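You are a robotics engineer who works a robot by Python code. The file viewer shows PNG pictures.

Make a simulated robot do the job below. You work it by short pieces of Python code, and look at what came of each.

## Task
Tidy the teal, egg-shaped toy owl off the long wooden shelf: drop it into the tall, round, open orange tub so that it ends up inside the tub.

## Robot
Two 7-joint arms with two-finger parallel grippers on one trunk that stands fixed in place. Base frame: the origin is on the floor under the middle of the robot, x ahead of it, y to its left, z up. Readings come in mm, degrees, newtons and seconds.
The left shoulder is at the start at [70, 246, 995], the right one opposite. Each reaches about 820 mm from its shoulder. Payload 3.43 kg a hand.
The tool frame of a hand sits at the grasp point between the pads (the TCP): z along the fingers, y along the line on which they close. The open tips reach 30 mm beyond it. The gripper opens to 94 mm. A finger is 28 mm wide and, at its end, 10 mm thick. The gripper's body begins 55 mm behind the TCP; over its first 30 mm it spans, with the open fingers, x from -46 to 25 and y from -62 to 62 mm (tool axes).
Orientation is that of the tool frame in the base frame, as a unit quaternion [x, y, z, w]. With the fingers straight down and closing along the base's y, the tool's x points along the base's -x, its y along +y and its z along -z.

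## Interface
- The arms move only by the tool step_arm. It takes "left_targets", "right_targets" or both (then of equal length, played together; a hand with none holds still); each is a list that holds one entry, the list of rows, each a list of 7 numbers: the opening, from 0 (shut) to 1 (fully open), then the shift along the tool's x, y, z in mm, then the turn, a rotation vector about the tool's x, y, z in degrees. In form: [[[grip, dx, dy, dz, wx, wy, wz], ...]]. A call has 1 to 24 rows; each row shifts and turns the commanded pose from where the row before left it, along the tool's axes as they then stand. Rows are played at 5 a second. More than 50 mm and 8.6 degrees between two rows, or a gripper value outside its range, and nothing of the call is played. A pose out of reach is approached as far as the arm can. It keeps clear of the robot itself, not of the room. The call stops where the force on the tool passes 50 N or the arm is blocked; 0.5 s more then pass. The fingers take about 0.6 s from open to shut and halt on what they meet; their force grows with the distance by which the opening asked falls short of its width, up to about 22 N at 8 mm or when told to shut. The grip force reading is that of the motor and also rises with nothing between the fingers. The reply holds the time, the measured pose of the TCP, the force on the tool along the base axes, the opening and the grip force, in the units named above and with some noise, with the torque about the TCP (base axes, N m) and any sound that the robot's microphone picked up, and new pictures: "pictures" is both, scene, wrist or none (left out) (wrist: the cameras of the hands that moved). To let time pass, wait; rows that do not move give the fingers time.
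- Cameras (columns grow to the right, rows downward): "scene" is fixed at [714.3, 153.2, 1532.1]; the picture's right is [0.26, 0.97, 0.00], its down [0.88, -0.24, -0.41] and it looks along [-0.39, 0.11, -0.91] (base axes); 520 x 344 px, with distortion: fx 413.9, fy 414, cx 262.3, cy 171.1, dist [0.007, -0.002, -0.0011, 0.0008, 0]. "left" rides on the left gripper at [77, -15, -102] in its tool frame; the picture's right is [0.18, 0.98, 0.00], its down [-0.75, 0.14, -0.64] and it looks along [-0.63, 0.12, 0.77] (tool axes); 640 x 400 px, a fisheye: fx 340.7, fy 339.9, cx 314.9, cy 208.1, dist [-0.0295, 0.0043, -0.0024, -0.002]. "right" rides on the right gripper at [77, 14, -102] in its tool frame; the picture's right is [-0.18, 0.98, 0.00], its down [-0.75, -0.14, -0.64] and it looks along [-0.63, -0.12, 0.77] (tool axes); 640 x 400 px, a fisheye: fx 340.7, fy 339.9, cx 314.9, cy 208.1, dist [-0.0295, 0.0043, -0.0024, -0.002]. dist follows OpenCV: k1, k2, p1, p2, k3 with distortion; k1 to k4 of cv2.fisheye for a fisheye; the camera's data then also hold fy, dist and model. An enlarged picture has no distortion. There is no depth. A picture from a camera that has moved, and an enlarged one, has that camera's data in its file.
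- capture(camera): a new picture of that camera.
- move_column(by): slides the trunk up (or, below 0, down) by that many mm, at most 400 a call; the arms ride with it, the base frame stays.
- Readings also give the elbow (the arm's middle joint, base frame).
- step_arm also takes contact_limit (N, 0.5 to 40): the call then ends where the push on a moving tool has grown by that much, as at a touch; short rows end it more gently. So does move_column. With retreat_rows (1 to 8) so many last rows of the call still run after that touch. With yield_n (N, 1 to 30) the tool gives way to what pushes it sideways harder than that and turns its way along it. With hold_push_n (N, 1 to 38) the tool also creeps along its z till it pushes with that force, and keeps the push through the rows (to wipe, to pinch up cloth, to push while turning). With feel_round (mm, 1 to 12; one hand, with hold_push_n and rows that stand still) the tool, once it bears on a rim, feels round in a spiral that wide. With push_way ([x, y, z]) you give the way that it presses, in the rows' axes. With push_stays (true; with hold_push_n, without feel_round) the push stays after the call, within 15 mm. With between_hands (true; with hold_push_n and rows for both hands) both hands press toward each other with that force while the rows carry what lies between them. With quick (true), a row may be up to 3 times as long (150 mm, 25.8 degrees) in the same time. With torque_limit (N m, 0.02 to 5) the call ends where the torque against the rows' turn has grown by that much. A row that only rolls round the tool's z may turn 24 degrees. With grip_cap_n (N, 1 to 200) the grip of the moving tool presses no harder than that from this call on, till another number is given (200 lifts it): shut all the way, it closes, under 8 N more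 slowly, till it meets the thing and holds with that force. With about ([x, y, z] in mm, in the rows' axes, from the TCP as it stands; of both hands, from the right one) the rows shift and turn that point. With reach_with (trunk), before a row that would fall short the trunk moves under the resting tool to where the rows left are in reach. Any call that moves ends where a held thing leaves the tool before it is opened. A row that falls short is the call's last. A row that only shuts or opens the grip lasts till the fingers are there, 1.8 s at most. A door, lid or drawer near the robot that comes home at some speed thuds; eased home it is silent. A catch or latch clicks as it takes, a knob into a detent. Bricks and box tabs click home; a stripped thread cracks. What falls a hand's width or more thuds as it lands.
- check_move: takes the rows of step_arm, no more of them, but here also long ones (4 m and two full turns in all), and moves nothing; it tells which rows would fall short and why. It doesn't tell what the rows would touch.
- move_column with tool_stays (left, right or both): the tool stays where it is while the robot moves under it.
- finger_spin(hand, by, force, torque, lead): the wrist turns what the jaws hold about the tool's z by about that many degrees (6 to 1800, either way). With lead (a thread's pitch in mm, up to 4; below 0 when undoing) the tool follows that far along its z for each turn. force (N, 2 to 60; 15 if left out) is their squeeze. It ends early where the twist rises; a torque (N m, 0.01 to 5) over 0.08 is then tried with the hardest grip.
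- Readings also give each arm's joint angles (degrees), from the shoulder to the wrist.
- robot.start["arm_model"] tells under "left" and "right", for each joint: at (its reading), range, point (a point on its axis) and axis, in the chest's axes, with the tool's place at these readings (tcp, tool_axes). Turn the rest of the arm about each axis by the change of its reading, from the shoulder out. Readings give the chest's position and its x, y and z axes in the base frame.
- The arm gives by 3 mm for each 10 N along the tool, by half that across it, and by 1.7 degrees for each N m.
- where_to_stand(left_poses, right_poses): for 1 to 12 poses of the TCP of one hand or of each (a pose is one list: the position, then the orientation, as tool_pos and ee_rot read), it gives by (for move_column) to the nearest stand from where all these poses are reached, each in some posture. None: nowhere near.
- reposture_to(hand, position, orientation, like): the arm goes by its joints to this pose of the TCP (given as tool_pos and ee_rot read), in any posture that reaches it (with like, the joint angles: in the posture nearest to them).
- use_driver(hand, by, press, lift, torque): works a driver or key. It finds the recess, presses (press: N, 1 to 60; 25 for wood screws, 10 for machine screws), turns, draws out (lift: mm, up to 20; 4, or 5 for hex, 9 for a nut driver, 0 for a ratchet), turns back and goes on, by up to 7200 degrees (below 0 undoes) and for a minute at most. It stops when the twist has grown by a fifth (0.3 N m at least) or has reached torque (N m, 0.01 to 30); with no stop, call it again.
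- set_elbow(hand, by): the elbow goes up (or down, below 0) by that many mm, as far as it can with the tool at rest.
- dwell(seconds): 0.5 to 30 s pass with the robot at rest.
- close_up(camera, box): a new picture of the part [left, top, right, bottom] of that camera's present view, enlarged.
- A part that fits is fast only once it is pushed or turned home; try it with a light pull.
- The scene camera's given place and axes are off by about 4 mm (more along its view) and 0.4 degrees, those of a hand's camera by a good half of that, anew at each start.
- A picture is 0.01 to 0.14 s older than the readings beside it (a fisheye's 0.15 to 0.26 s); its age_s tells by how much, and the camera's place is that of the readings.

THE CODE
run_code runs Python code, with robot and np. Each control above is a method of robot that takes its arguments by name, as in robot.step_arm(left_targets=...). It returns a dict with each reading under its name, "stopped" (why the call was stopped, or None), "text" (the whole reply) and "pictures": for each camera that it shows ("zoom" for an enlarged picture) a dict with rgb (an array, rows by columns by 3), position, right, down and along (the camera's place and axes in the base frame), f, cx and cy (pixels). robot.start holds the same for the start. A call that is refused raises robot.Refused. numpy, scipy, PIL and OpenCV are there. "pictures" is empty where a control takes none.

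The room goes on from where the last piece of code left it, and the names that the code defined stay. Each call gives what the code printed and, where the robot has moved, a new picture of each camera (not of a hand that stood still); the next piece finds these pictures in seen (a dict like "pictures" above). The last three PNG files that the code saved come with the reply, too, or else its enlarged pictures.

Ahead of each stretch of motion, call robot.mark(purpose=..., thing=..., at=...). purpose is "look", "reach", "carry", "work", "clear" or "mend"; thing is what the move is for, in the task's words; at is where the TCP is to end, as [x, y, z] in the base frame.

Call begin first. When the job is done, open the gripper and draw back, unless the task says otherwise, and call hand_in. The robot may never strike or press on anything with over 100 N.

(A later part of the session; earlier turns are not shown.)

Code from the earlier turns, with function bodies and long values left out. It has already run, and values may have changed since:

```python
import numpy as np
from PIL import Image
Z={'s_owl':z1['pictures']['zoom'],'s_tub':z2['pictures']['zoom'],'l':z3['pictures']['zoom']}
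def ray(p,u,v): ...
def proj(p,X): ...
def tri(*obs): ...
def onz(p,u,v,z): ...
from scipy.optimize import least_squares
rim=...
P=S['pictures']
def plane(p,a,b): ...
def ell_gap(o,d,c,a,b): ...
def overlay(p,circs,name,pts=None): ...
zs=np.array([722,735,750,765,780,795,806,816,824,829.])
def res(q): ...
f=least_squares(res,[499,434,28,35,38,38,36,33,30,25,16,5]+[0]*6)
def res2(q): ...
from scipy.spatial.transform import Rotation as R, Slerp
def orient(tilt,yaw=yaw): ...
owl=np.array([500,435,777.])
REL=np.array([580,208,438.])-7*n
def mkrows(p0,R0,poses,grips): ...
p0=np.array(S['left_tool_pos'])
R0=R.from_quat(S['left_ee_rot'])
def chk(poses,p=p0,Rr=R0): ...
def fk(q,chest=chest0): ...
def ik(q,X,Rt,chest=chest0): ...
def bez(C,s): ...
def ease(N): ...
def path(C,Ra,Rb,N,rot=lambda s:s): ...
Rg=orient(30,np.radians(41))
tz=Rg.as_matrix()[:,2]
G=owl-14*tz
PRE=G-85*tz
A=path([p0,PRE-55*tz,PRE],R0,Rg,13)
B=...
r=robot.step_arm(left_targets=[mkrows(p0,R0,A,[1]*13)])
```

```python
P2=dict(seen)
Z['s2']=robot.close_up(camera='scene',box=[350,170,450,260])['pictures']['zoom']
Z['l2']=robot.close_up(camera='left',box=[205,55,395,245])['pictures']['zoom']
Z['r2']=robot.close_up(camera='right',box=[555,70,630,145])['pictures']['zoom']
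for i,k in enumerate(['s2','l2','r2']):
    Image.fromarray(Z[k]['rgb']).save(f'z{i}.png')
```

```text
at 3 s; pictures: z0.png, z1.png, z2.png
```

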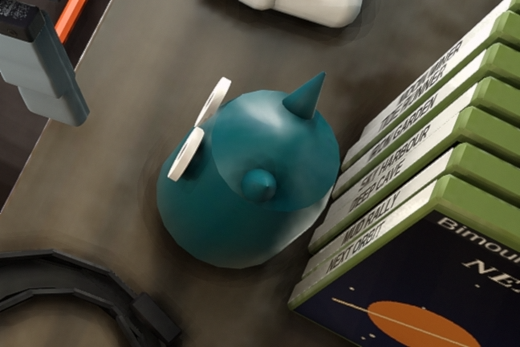

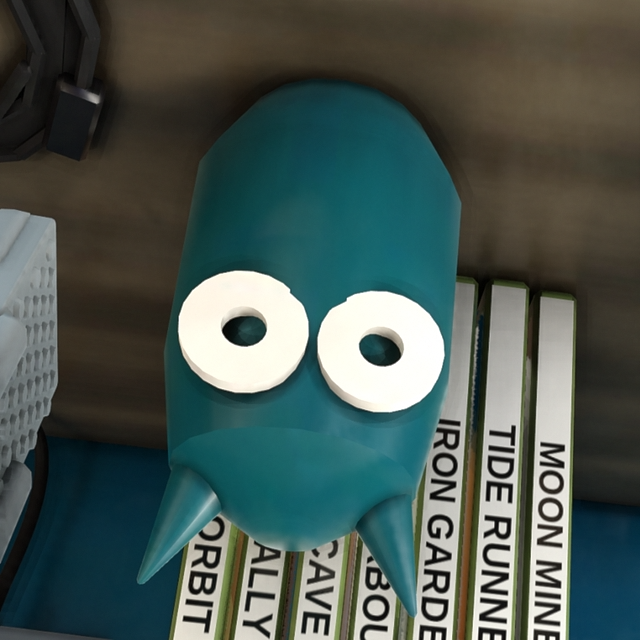

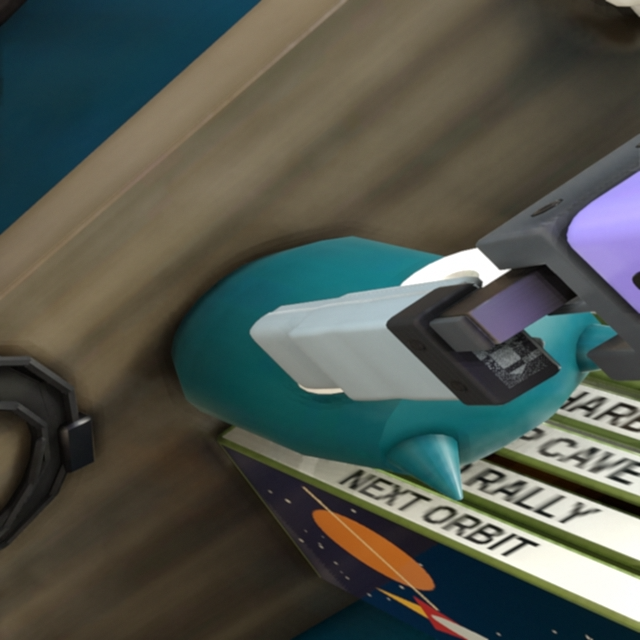

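```python
eA=tri((Z['s2'],324,72),(Z['l2'],414,616));eB=tri((Z['s2'],265,186),(Z['l2'],140,582),(Z['r2'],461,499))
print('ears',eA,eB)
d=eB[0]-eA[0];print('yaw',np.degrees(np.arctan2(d[0],-d[1])),(eA[0]+eB[0])/2)
prof=q_prof=f.x[2:12]
out2={'s2':[(157,192),(163,225),(188,256),(225,268),(262,263),(300,236),(330,198),(341,160),(329,122),(262,90),(235,97)],
'l2':[(200,162),(235,120),(275,88),(320,80),(370,90),(420,125),(461,203),(456,280),(430,440),(168,460),(164,360),(183,260),(298,552),(250,538),(340,537)],
'r2':[(173,358),(186,400),(250,432),(320,457),(520,442),(575,390),(355,237),(290,250),(225,283)]}
def res(q):
    r=[]
    zz=np.linspace(722,829,108);rr=np.interp(zz,zs,prof)
    off={'s2':np.array([-1.6,-3.1])+q[2:4],'l2':np.zeros(2),'r2':q[4:6]}
    for k,pts in out2.items():
        for u,v in pts:
            o,d=ray(Z[k],u,v);X=o[:2]+np.outer((zz-o[2])/d[2],d[:2])
            r.append((np.linalg.norm(X-q[:2]-off[k],axis=1)-rr).min())
    return r+list(0.7*q[2:])
f3=least_squares(res,[550,470,0,0,0,0]);print(f3.x.round(1),np.round(f3.fun,1))
print('case corners',tri((Z['s2'],289,304),(Z['r2'],218,440)),onz(Z['s2'],289,304,722),onz(Z['l2'],577,297,722),onz(Z['l2'],458,279,722))
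c2=robot.capture(camera='scene')['pictures']['scene']
print('diff',np.abs(c2['rgb'][185:245,370:425].astype(float)-P2['scene']['rgb'][185:245,370:425]).mean())
# fingers in the tool frame
pl=np.array(r['left_tool_pos']);Rl=R.from_quat(r['left_ee_rot'])
print('owl in tool',Rl.inv().apply(np.r_[f3.x[:2],777]-pl))
overlay(Z['l2'],[(f3.x[0],f3.x[1],z,rr) for z,rr in zip(zs,prof)],'z0.png')
```

```text
ears (array([524.8, 487.1, 849.4]), [0.4, 0.4]) (array([567.6, 441.3, 848.6]), [1.8, 1.7, 0.2])
yaw 43.06070322881605 [546.2 464.2 849. ]
[552.6 471.1  -3.9  -3.2  -4.5  -3.4] [ 0.1  0.8  1.3 -0.4 -0.6  0.  -0.3 -0.   0.6  0.5  1.  -0.3  0.5  2.6
  3.1  2.7  1.4  0.1 -0.1 -0.2 -0.2  0.2 -0.9  8.9  5.4  1.4  1.5 -0.3
 -0.5 -0.9  1.1 -0.9  0.4  1.   1.2 -2.7 -2.2 -3.2 -2.4]
case corners (array([603.6, 479.6, 722.1]), [0.2, 0.2]) [603.4 479.8 722. ] [528.  561.9 722. ] [554.7 533.3 722. ]
diff 0.8053535353535354
owl in tool [-56.17189263  -5.10178978 130.29071543]
at 3 s; pictures: z0.png
```

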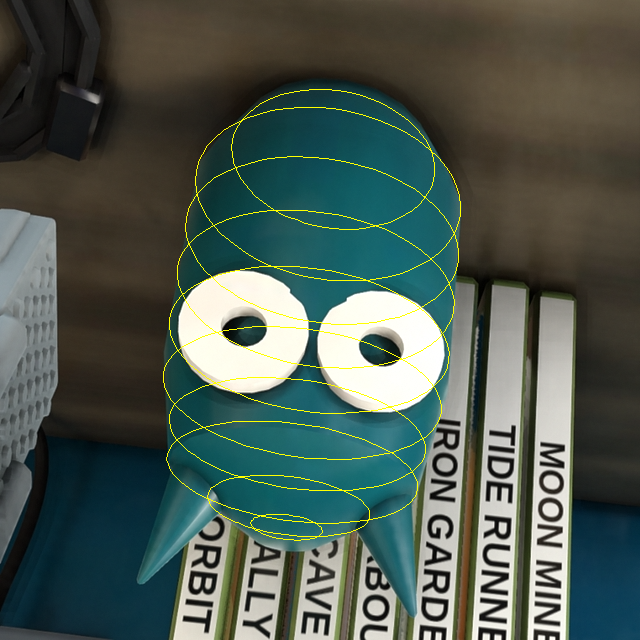

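```python
out2['l2']=[(200,162),(235,120),(275,88),(320,80),(370,90),(420,125),(461,203),(456,280),(430,440),(168,460),(164,360),(183,260)]
f3=least_squares(res,[550,470,0,0,0,0],loss='soft_l1');print(f3.x.round(1),np.round(f3.fun,1))
owl=np.array([547,465.5,777.])
print('owl in tool',Rl.inv().apply(owl-pl),Rl.inv().apply(np.r_[f3.x[:2],777]-pl))
Rg=orient(30,np.radians(42));tz=Rg.as_matrix()[:,2];G=owl-14*tz
A2=path([pl,G-60*tz,G],Rl,Rg,10)
print(G,np.round(mkrows(pl,Rl,A2,[1]*10),1))
y2=20;Rr=orient(30,np.radians(y2));rel=np.array([580,208,438.])-7*np.array([np.cos(np.radians(y2)),np.sin(np.radians(y2)),0])
B=path([G+[-5,-5,20],G+[-130,-130,55],rel+[-90,10,260],rel+[0,0,70]],Rg,Rr,10,rot=lambda s:s*2)
print(chk(A2+[(G+[-5,-5,20],Rg)]+B+[(rel,Rr)],pl,Rl))
```

```text
[550.2 469.   -1.8  -1.3  -2.6  -1.7] [-0.1  0.7  1.4 -0.2 -0.3  0.3 -0.   0.2  0.6  0.3  0.7 -0.8 -1.3  0.1
  0.1 -0.4 -0.8 -0.7 -0.7 -0.4 -0.  -0.  -1.2  1.3 -0.2 -0.3 -0.7  1.7
 -0.5 -0.   0.4  0.6 -1.3 -0.9 -1.8 -1.2]
owl in tool [-49.34998749  -5.64807484 126.38013287] [-53.46799615  -5.08960927 128.74073211]
[541.79798622 460.81608576 789.12435565] [[ 1.  -2.1 -0.3  2.3 -0.  -0.  -0. ]
 [ 1.  -5.9 -0.8  6.7 -0.  -0.  -0.1]
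 [ 1.  -8.6 -1.1 10.9 -0.1 -0.  -0.1]
 [ 1.  -9.8 -1.3 14.5 -0.1 -0.  -0.1]
 [ 1.  -9.1 -1.2 17.1 -0.1 -0.  -0.1]
 [ 1.  -7.  -0.9 18.1 -0.1 -0.  -0.1]
 [ 1.  -4.2 -0.6 17.  -0.1 -0.  -0.1]
 [ 1.  -1.8 -0.3 13.8 -0.1 -0.  -0.1]
 [ 1.  -0.5 -0.1  8.9 -0.  -0.  -0.1]
 [ 1.  -0.  -0.   3.1 -0.  -0.  -0. ]]
every row is in reach
at 3 s; pictures: scene
```

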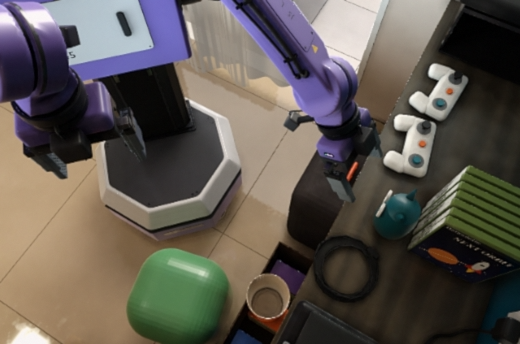

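```python
owl=np.array([548,466.7,777.]);G=owl-14*tz
A2=path([pl,G-60*tz,G],Rl,Rg,10)
robot.mark(purpose='reach',thing='teal, egg-shaped toy owl',at=[float(x) for x in G.round(1)])
r=robot.step_arm(left_targets=[mkrows(pl,Rl,A2,[1]*10)])
print(r['text'])
z=robot.close_up(camera='scene',box=[340,150,470,270])
```

```text
t: 5.7
left_tool_pos: [541.7, 465.7, 788.3]
left_ee_rot: [-0.346, 0.901, 0.092, 0.244]
left_contact_force: [-0.1, -0.2, -0.4]
left_wrist_torque: [0.0, -0.01, 0.0]
left_opening: 94.0
left_grip_force: 0.0
left_joint angles: [136.1, -3.9, -28.4, 104.3, 47.0, -13.6, -9.1]
left_elbow: [288.1, 240.1, 1185.9]
right_tool_pos: [424.7, 11.4, 1051.2]
right_ee_rot: [-0.001, 1.0, -0.001, 0.0]
right_contact_force: [0.4, 0.5, 0.5]
right_wrist_torque: [0.04, -0.02, -0.02]
right_opening: 93.7
right_grip_force: 0.1
right_joint angles: [143.3, 11.3, 67.7, 84.7, 107.3, 108.7, -152.6]
right_elbow: [249.0, -275.4, 1222.7]
left joints allow a turn about the tool's z of: [270.0, -200.0]
trunk travel left (down, up): [-575.0, 265.0]
chest position: [0.9, 0.6, 995.1]
chest axes: [[1.0, 0.0, -0.0002], [0.0, 1.0, -0.0001], [0.0002, 0.0001, 1.0]]
at 6 s; pictures: scene, left, 049_zoom.png
```

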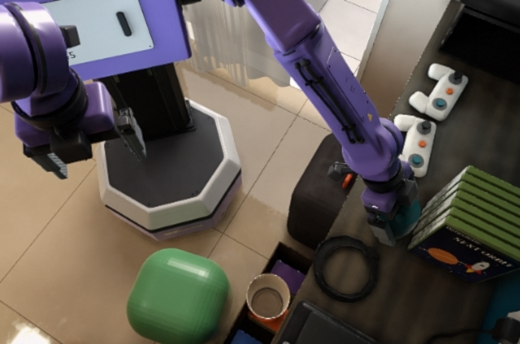

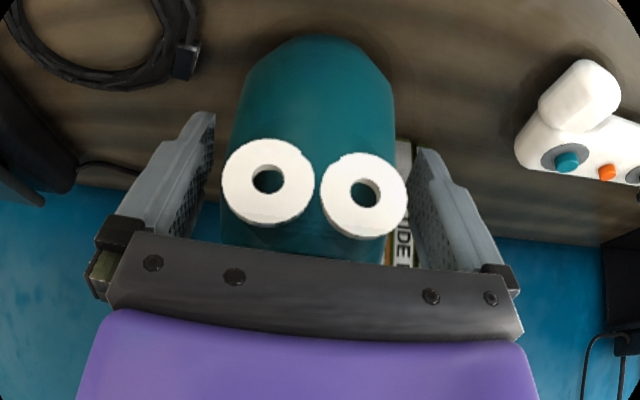

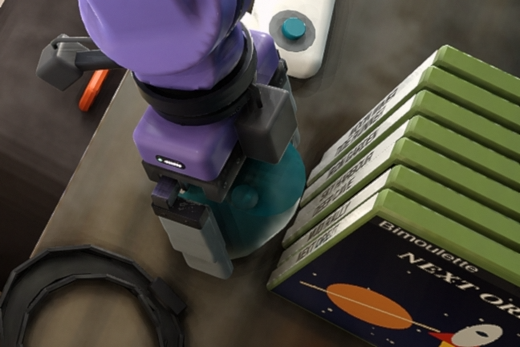

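```python
robot.mark(purpose='reach',thing='teal, egg-shaped toy owl',at=[float(x) for x in r['left_tool_pos']])
r=robot.step_arm(left_targets=[[[0,0,0,0,0,0,0]]])
print(r['text'])
```

```text
t: 6.8
left_tool_pos: [541.9, 465.7, 788.7]
left_ee_rot: [-0.346, 0.901, 0.093, 0.243]
left_contact_force: [1.3, 0.0, 0.2]
left_mean force: [0.04, -0.28, 0.2]
left_wrist_torque: [0.02, 0.02, -0.02]
left_opening: 71.2
left_grip_force: 21.5
left_joint angles: [136.0, -4.0, -28.5, 104.2, 47.0, -13.8, -8.9]
left_elbow: [290.3, 242.5, 1185.9]
right_tool_pos: [424.6, 11.3, 1051.2]
right_ee_rot: [-0.001, 1.0, -0.001, 0.0]
right_contact_force: [-0.9, -0.8, 0.6]
right_mean force: [-0.01, 0.23, -0.05]
right_wrist_torque: [0.0, 0.01, 0.03]
right_opening: 93.7
right_grip_force: 0.1
right_joint angles: [143.3, 11.3, 67.7, 84.7, 107.3, 108.7, -152.6]
right_elbow: [249.0, -275.4, 1222.7]
left joints allow a turn about the tool's z of: [270.0, -200.0]
trunk travel left (down, up): [-575.0, 265.0]
chest position: [0.8, 0.6, 995.1]
chest axes: [[1.0, 0.0, -0.0001], [0.0, 1.0, 0.0], [0.0001, 0.0, 1.0]]
at 7 s; pictures: scene, left
```

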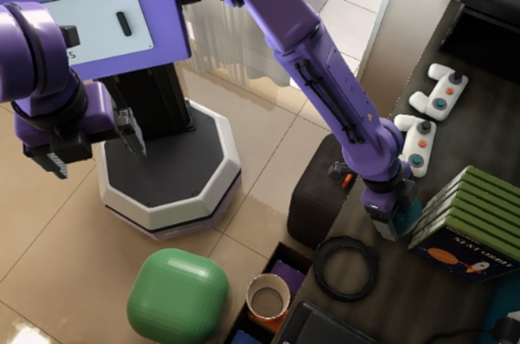

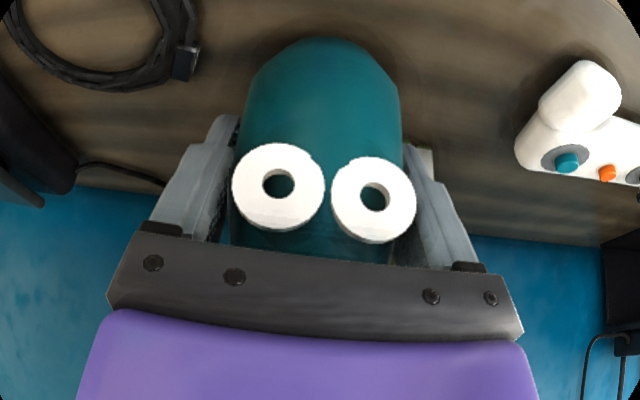

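```python
from scipy.interpolate import CubicSpline
pg=np.array(r['left_tool_pos']);Rgm=R.from_quat(r['left_ee_rot']);qg=np.array(r['left_joint angles'])
print('suitcase handle',tri((Z['s_owl'],207,52),(Z['r_owl'],286,302)),tri((Z['s_owl'],161,143),(Z['r_owl'],222,370)))
def spl(W,Ra,Rb,N,rot=lambda s:s,ez=None):
    W=np.array(W,float);t=np.r_[0,np.cumsum(np.linalg.norm(np.diff(W,axis=0),axis=1))];cs=CubicSpline(t,W,bc_type='natural')
    sl=Slerp([0,1],R.concatenate([Ra,Rb]));E=ease(N) if ez is None else ez
    return [(cs(e*t[-1]),sl(float(np.clip(rot(e),0,1)))) for e in E]
Rr=orient(30,np.radians(22));nr=np.array([np.cos(np.radians(22)),np.sin(np.radians(22)),0])
HOV=np.array([580,208,505.])-7*nr
W=[pg,pg+[-9,-8,27],(482,388,834),(452,305,806),(482,245,700),(542,210,575),HOV]
B=spl(W,Rgm,Rr,24,rot=lambda s:(s-0.06)*2)
owl_t=Rgm.inv().apply(np.array([548,466.7,722])-pg+[-1.5,1.5,0])
a=np.linspace(0,2*np.pi,16,endpoint=False)
opts=np.array([Rgm.inv().apply([40*np.cos(t),40*np.sin(t),h])+owl_t for t in a for h in (0,20,40,60,80,100,125)])
hpts=np.array([(x,y,z) for x in (-46,25) for y in (-70,70) for z in (-55,-85,-115)]+[(-90,y,z) for y in (-30,30) for z in (-90,-150)]+[(x,y,30) for x in (-14,14) for y in (-50,50)])
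def shelf_d(X):
    dn=(875-X[:,0]-X[:,1])/2**.5;dz=np.maximum(X[:,2]-722,685-X[:,2])
    return np.where((dn<0)&(dz<0),np.maximum(dn,dz),np.hypot(np.maximum(dn,0),np.maximum(dz,0))).min()
q=qg.copy()
for X,Rt in B+[(HOV-[0,0,67],Rr)]:
    q,e=ik(q,X,Rt);pts=fk(q)[2];arm=np.r_[np.linspace(pts[3],pts[5],12),np.linspace(pts[5],pts[6],4)]
    print(X.round(),'owl',round(shelf_d(X+Rt.apply(opts))),'hand',round(shelf_d(X+Rt.apply(hpts))),'arm axis',round(shelf_d(arm)),round(e,1))
print(chk(B,pg,Rgm)); print(chk(B[1::2]+[(HOV-[0,0,70],Rr)],pg,Rgm))
```

```text
suitcase handle (array([292.7, 549.4, 438.2]), [0.6, 0.6]) (array([347. , 497. , 424.4]), [2.0, 2.0])
[541. 465. 791.] owl 2 hand 36 arm axis 186 0.0
[539. 464. 798.] owl 9 hand 43 arm axis 193 0.0
[536. 461. 809.] owl 20 hand 54 arm axis 204 0.0
[530. 454. 821.] owl 32 hand 66 arm axis 216 0.0
[519. 442. 830.] owl 42 hand 75 arm axis 225 0.0
[505. 423. 835.] owl 47 hand 80 arm axis 232 0.0
[487. 397. 835.] owl 46 hand 80 arm axis 238 0.0
[471. 367. 831.] owl 42 hand 77 arm axis 244 0.0
[459. 337. 823.] owl 36 hand 80 arm axis 250 0.0
[452. 308. 808.] owl 42 hand 79 arm axis 250 0.0
[453. 285. 785.] owl 53 hand 71 arm axis 241 0.0
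[461. 267. 754.] owl 60 hand 62 arm axis 224 0.0
[474. 252. 720.] owl 61 hand 61 arm axis 203 0.0
[488. 240. 687.] owl 60 hand 62 arm axis 185 0.0
[502. 230. 657.] owl 57 hand 63 arm axis 171 0.0
[516. 221. 629.] owl 53 hand 59 arm axis 161 0.0
[529. 215. 603.] owl 54 hand 51 arm axis 155 0.0
[540. 211. 579.] owl 65 hand 46 arm axis 150 0.0
[550. 208. 558.] owl 79 hand 41 arm axis 145 0.0
[558. 207. 539.] owl 94 hand 42 arm axis 143 0.0
[565. 206. 525.] owl 106 hand 49 arm axis 142 0.0
[570. 206. 514.] owl 116 hand 56 arm axis 143 0.0
[573. 205. 507.] owl 122 hand 54 arm axis 144 0.0
[574. 205. 505.] owl 124 hand 54 arm axis 145 0.0
[574. 205. 438.] owl 190 hand 90 arm axis 175 0.0
every row is in reach
every row is in reach
at 7 s; pictures: scene
```

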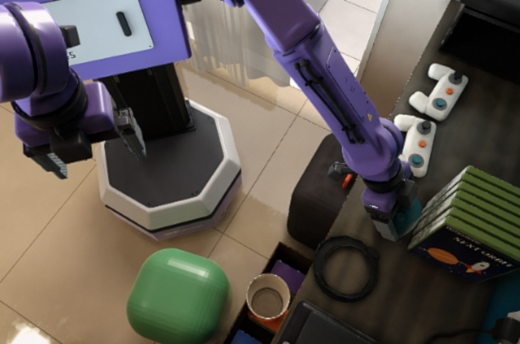

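```python
robot.mark(purpose='carry',thing='teal, egg-shaped toy owl',at=[float(x) for x in HOV.round(1)])
r=robot.step_arm(left_targets=[mkrows(pg,Rgm,B,[0]*24)])
print(r['text'])
```

```text
t: 12.1
left_tool_pos: [574.3, 202.9, 505.6]
left_ee_rot: [-0.187, 0.947, 0.053, 0.254]
left_contact_force: [0.3, 0.5, -0.3]
left_wrist_torque: [-0.01, 0.0, -0.01]
left_opening: 71.2
left_grip_force: 21.7
left_joint angles: [92.1, -11.6, -0.5, 73.8, 61.0, 19.7, -39.4]
left_elbow: [355.5, 189.6, 976.4]
right_tool_pos: [424.8, 11.3, 1051.2]
right_ee_rot: [-0.001, 1.0, -0.001, 0.0]
right_contact_force: [-0.1, 0.2, 0.1]
right_wrist_torque: [0.0, 0.01, 0.02]
right_opening: 93.7
right_grip_force: 0.0
right_joint angles: [143.1, 11.3, 67.7, 85.0, 107.3, 108.4, -152.3]
right_elbow: [252.6, -274.5, 1220.1]
left joints allow a turn about the tool's z of: [160.0, -310.0]
trunk travel left (down, up): [-575.0, 265.0]
chest position: [0.7, 0.6, 997.7]
chest axes: [[1.0, 0.0, -0.0003], [0.0, 1.0, 0.0], [0.0003, 0.0, 1.0]]
at 12 s; pictures: scene, left
```

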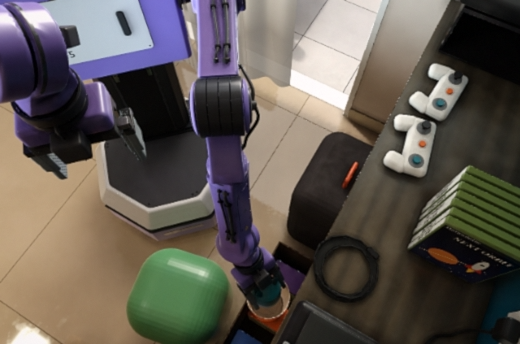

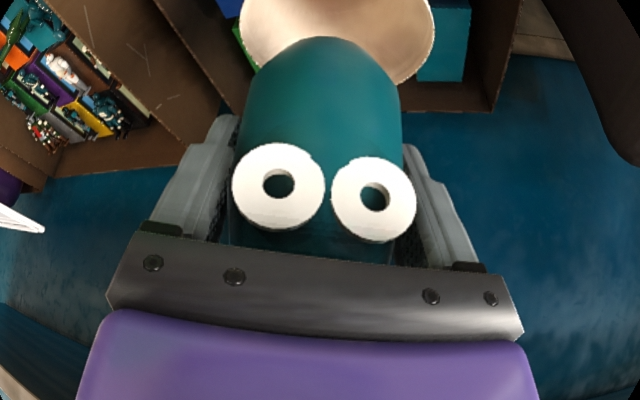

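```python
P3=dict(seen)
Z['l3']=robot.close_up(camera='left',box=[225,0,450,130])['pictures']['zoom']
Z['s3']=robot.close_up(camera='scene',box=[215,240,335,344])['pictures']['zoom']
Z['r3']=robot.close_up(camera='right',box=[350,5,470,125])['pictures']['zoom']
for i,k in enumerate(['l3','s3','r3']):
    overlay(Z[k],[(580,208.4,398,56.8)],f'z{i}.png')
```

```text
at 12 s; pictures: z0.png, z1.png, z2.png
```

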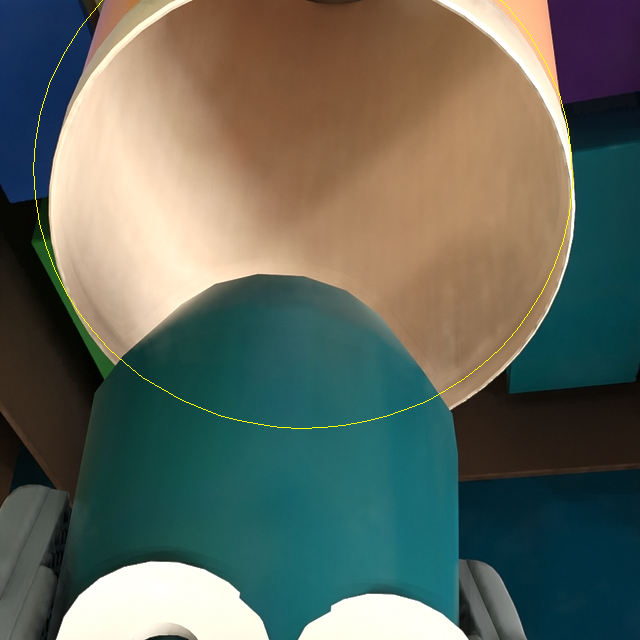

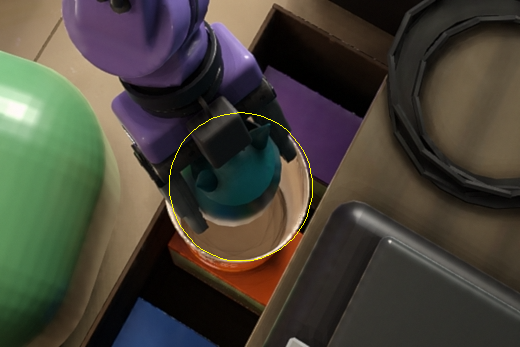

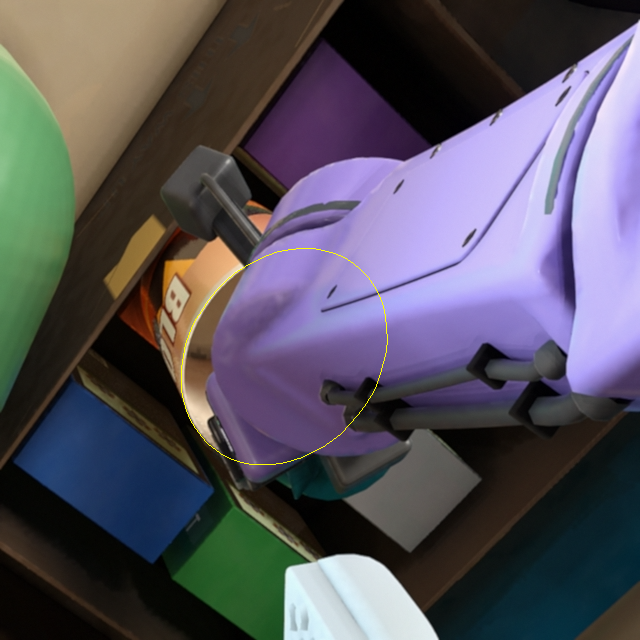

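```python
rim['l3']=[(180,3),(120,45),(72,105),(50,195),(58,272),(85,325),(116,364),(456,407),(510,366),(555,300),(575,220),(570,160),(545,95),(505,40),(462,3)]
def resr(q):
    r=[]
    for j,(k,pts) in enumerate(rim.items()):
        for u,v in pts:
            o,d=ray(Z[k],u,v);X=o+d*(q[2]-o[2])/d[2]
            r.append(np.hypot(*(X[:2]-q[:2]-(q[4+2*j:6+2*j] if k!='l3' else 0)))-q[3])
    return r+list(0.3*q[4:])
fr=least_squares(resr,[580,208,398,57]+[0]*6,loss='soft_l1');print(fr.x.round(1),np.round(fr.fun,1))
ph=np.array(r['left_tool_pos']);Rh=R.from_quat(r['left_ee_rot'])
# owl from its outline in the hand camera
dz=ph[2]-pg[2]
o3=[(93,402),(140,345),(190,297),(258,274),(305,276),(350,291),(395,333),(455,410),(458,500),(75,510)]
def reso(q):
    rr=np.interp(np.linspace(722,829,108),zs,prof);zz=np.linspace(722,829,108)+dz;r=[]
    for u,v in o3:
        o,d=ray(Z['l3'],u,v);X=o[:2]+np.outer((zz-o[2])/d[2],d[:2]);r.append((np.linalg.norm(X-q,axis=1)-rr).min())
    return r
fo=least_squares(reso,[580,206]);print(fo.x.round(1),np.round(fo.fun,1),ph+Rh.apply(owl_t))
overlay(Z['l3'],[tuple(fr.x[:4])],'z0.png')
```

```text
[582.3 212.7 400.8  56.6  -2.9  -7.4  -3.8  -4.1  -1.6  -1.1] [-0.4  0.4 -0.4  0.3  0.3  1.1 -0.1  0.1  0.6  0.3 -0.1  0.4 -0.2 -0.8
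  0.  -0.2  0.1  0.5 -0.   0.8 -1.8  1.6  1.8 -2.7 -0.7 -0.5  0.1 -0.2
  0.3 -0.2 -0.3 -0.1  0.2 -0.1 -0.2 -0.3 -0.3 -0.   0.4 -0.9 -2.2 -1.2
 -1.2 -0.5 -0.3]
[580.5 208.1] [-0.1 -2.   0.4  1.   1.   0.7 -0.8 -0.7 -1.2 -0.9] [579.22878221 204.04350214 438.88643685]
at 12 s; pictures: z0.png
```

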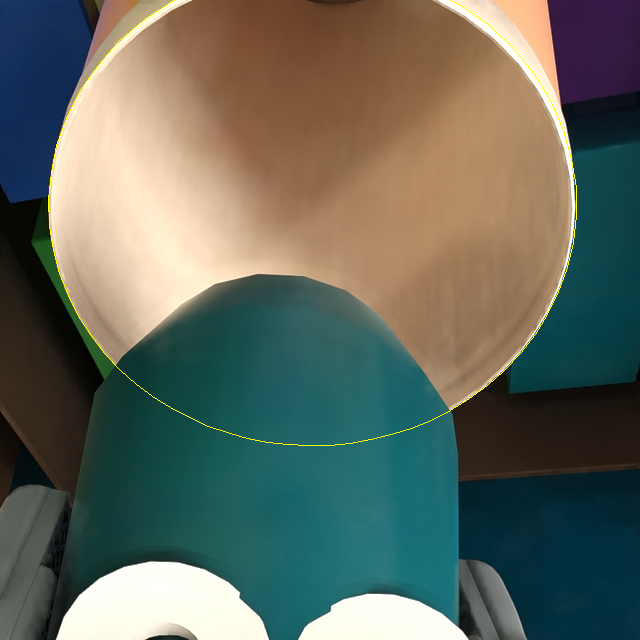

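```python
RELP=np.array([ph[0]+1.8,ph[1]+4.4,441.5])
C=path([ph,np.r_[RELP[:2],480],RELP],Rh,Rh,6)
print(chk(C,ph,Rh))
robot.mark(purpose='carry',thing='teal, egg-shaped toy owl',at=[float(x) for x in RELP.round(1)])
r=robot.step_arm(left_targets=[mkrows(ph,Rh,C,[0]*6)])
print(r['text'])
z=robot.close_up(camera='scene',box=[215,240,335,344])
```

```text
every row is in reach
t: 13.8
left_tool_pos: [575.3, 208.6, 442.9]
left_ee_rot: [-0.187, 0.947, 0.053, 0.254]
left_contact_force: [0.0, 0.2, -1.8]
left_wrist_torque: [0.04, 0.03, 0.0]
left_opening: 71.2
left_grip_force: 22.0
left_joint angles: [77.8, -10.5, -3.2, 57.1, 69.0, 18.5, -47.6]
left_elbow: [342.1, 194.1, 908.6]
right_tool_pos: [424.8, 11.3, 1051.2]
right_ee_rot: [-0.001, 1.0, -0.001, 0.0]
right_contact_force: [0.4, 0.2, 0.8]
right_wrist_torque: [0.02, -0.04, -0.02]
right_opening: 93.7
right_grip_force: 0.0
right_joint angles: [143.1, 11.4, 67.7, 85.0, 107.3, 108.4, -152.3]
right_elbow: [252.6, -274.5, 1220.1]
left joints allow a turn about the tool's z of: [70.0, -310.0]
trunk travel left (down, up): [-575.0, 265.0]
chest position: [0.7, 0.7, 997.7]
chest axes: [[1.0, 0.0, -0.0003], [0.0, 1.0, -0.0001], [0.0003, 0.0001, 1.0]]
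at 14 s; pictures: scene, left, 063_zoom.png
```

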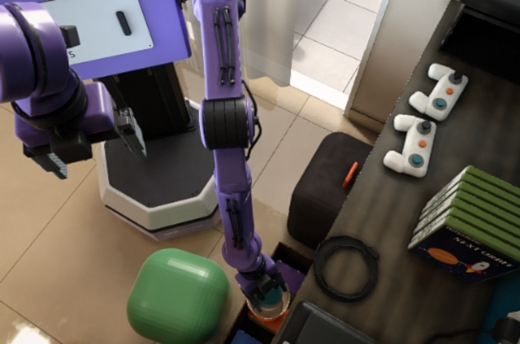

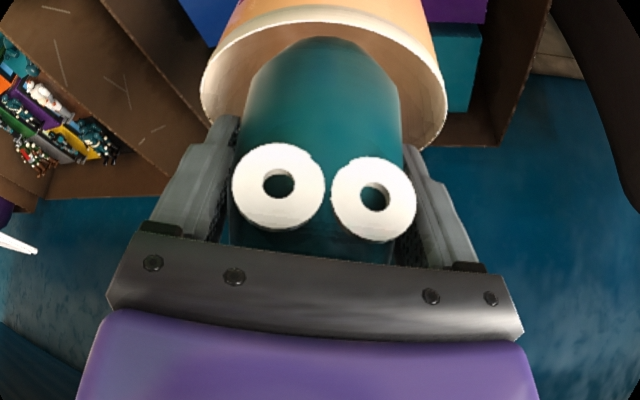

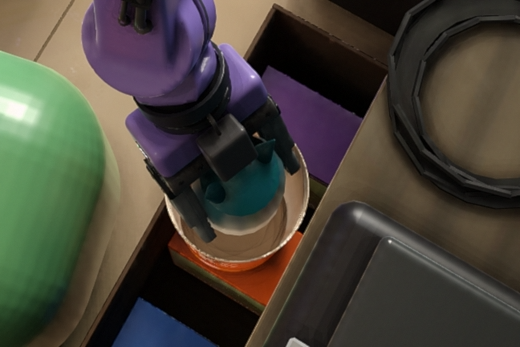

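```python
robot.mark(purpose='clear',thing='teal, egg-shaped toy owl',at=[float(x) for x in r['left_tool_pos']])
r=robot.step_arm(left_targets=[[[1,0,0,0,0,0,0]]])
print(r['text'])
z=robot.close_up(camera='scene',box=[215,240,335,344])
```

```text
t: 14.4
left_tool_pos: [575.4, 208.1, 442.7]
left_ee_rot: [-0.182, 0.948, 0.05, 0.254]
left_contact_force: [0.6, -0.2, -1.1]
left_mean force: [0.0, -0.02, -0.68]
left_wrist_torque: [0.01, 0.05, 0.02]
left_opening: 94.1
left_grip_force: 0.0
left_joint angles: [77.8, -10.5, -3.3, 57.1, 68.3, 18.2, -47.2]
left_elbow: [342.1, 194.1, 908.6]
right_tool_pos: [424.6, 11.3, 1051.2]
right_ee_rot: [-0.001, 1.0, -0.001, 0.0]
right_contact_force: [0.1, -0.1, -0.4]
right_mean force: [0.42, 0.09, -0.52]
right_wrist_torque: [0.0, 0.0, 0.0]
right_opening: 93.7
right_grip_force: 0.1
right_joint angles: [143.1, 11.3, 67.7, 85.0, 107.3, 108.4, -152.3]
right_elbow: [252.6, -274.5, 1220.1]
left joints allow a turn about the tool's z of: [70.0, -310.0]
trunk travel left (down, up): [-575.0, 265.0]
chest position: [0.5, 0.6, 997.7]
chest axes: [[1.0, 0.0, -0.0002], [0.0, 1.0, 0.0], [0.0002, 0.0, 1.0]]
heard: thud
at 14 s; pictures: scene, left, 066_zoom.png
```

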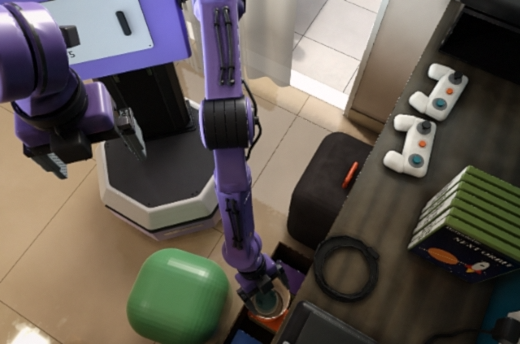

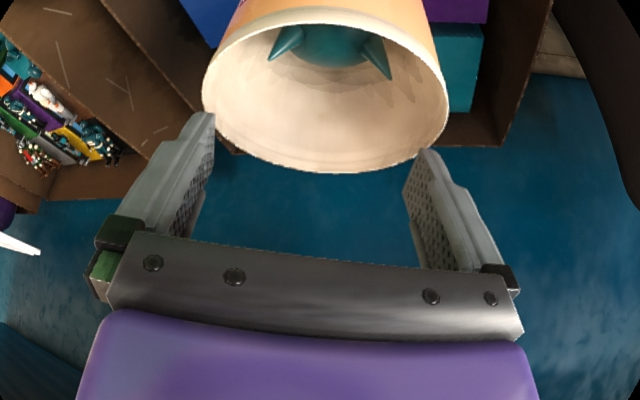

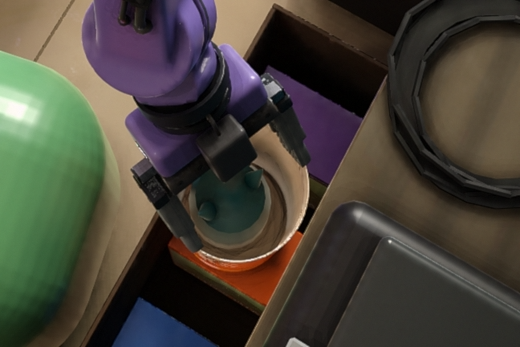

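```python
pc=np.array(r['left_tool_pos']);Rc=R.from_quat(r['left_ee_rot'])
END=pc+[-75,-10,140]
D=path([pc,pc+[-12,-5,60],END],Rc,Rc,8)
t=chk(D,pc,Rc);print(t,[round(shelf_d(X+Rc.apply(hpts))) for X,_ in D])
if 'every row' in t:
    robot.mark(purpose='clear',thing='tall, round, open orange tub',at=[float(x) for x in END.round(1)])
    r=robot.step_arm(left_targets=[mkrows(pc,Rc,D,[1]*8)])
    print(r['text'])
    z=robot.close_up(camera='scene',box=[215,240,335,344])
    a=P['scene']['rgb'];b=robot.capture(camera='scene')['pictures']['scene']['rgb']
    Image.fromarray(z['pictures']['zoom']['rgb']).save('z0.png')
    Image.fromarray(np.hstack([a[:,200:],b[:,200:]])).resize((1280,688),Image.LANCZOS).save('z1.png')
```

```text
every row is in reach [80, 72, 67, 66, 63, 72, 80, 83]
t: 16.4
left_tool_pos: [499.9, 197.3, 582.3]
left_ee_rot: [-0.183, 0.948, 0.051, 0.254]
left_contact_force: [0.5, -0.5, 0.0]
left_wrist_torque: [0.01, -0.05, 0.04]
left_opening: 94.1
left_grip_force: 0.1
left_joint angles: [111.4, -8.9, 7.7, 104.0, 39.2, 31.3, -24.3]
left_elbow: [345.7, 194.2, 1074.0]
right_tool_pos: [424.6, 11.3, 1051.2]
right_ee_rot: [-0.001, 1.0, -0.001, 0.0]
right_contact_force: [-0.1, -0.5, 0.1]
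right_wrist_torque: [0.02, 0.0, 0.02]
right_opening: 93.7
right_grip_force: 0.0
right_joint angles: [143.1, 11.3, 67.7, 85.0, 107.3, 108.4, -152.3]
right_elbow: [252.6, -274.5, 1220.1]
left joints allow a turn about the tool's z of: [40.0, -320.0]
trunk travel left (down, up): [-575.0, 265.0]
chest position: [0.5, 0.7, 997.7]
chest axes: [[1.0, 0.0, -0.0001], [0.0, 1.0, -0.0001], [0.0001, 0.0001, 1.0]]
at 16 s; pictures: scene, left, z0.png, z1.png
```

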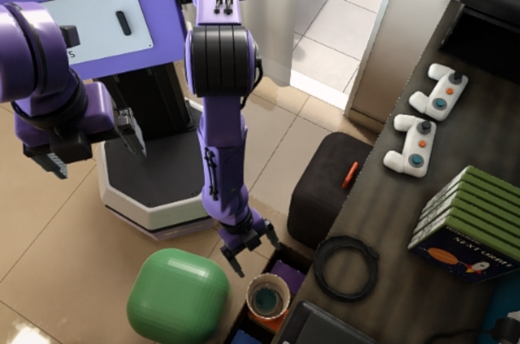

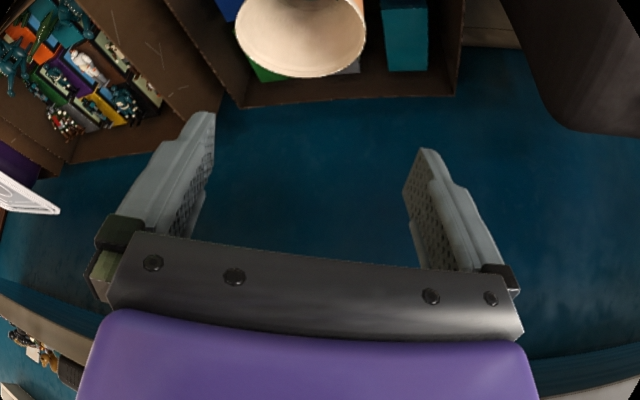

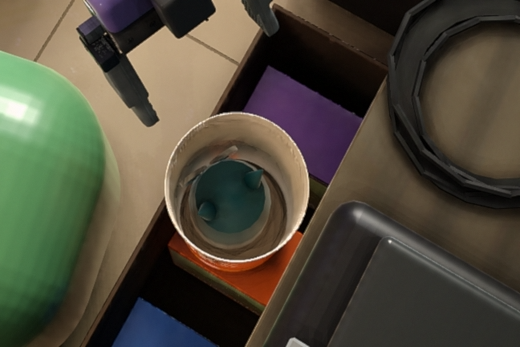

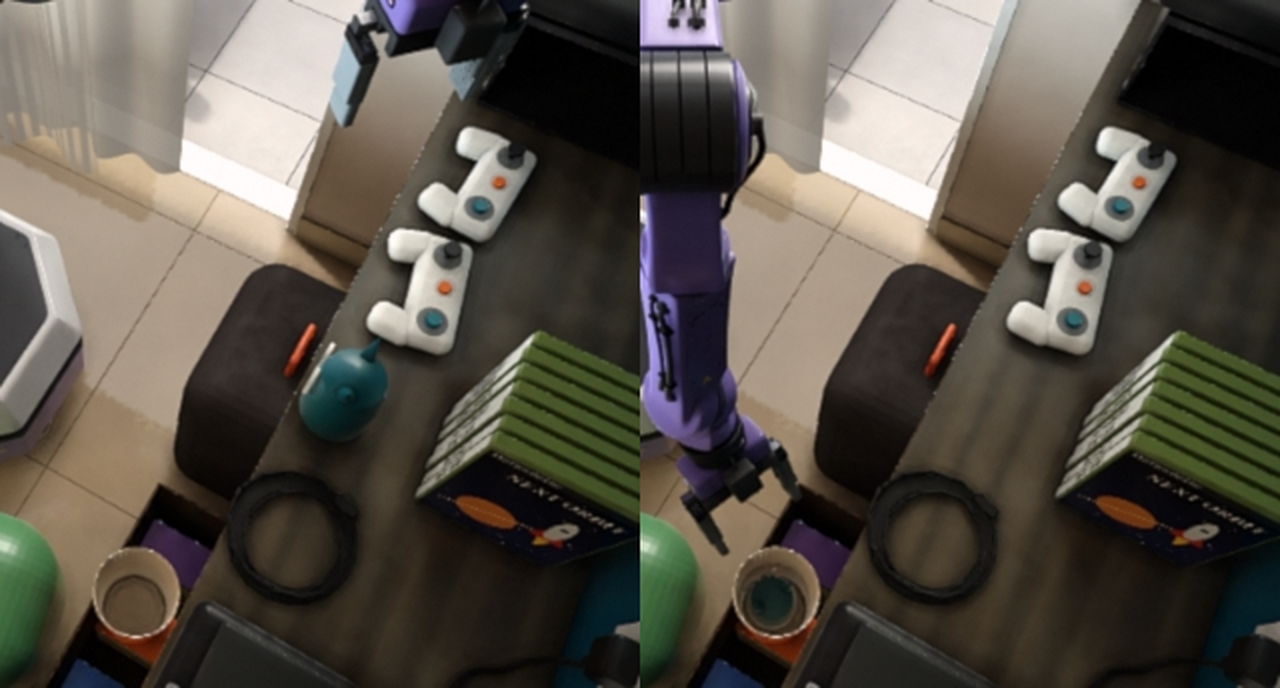

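Request:
hand_in()

```text
Handed in.
```

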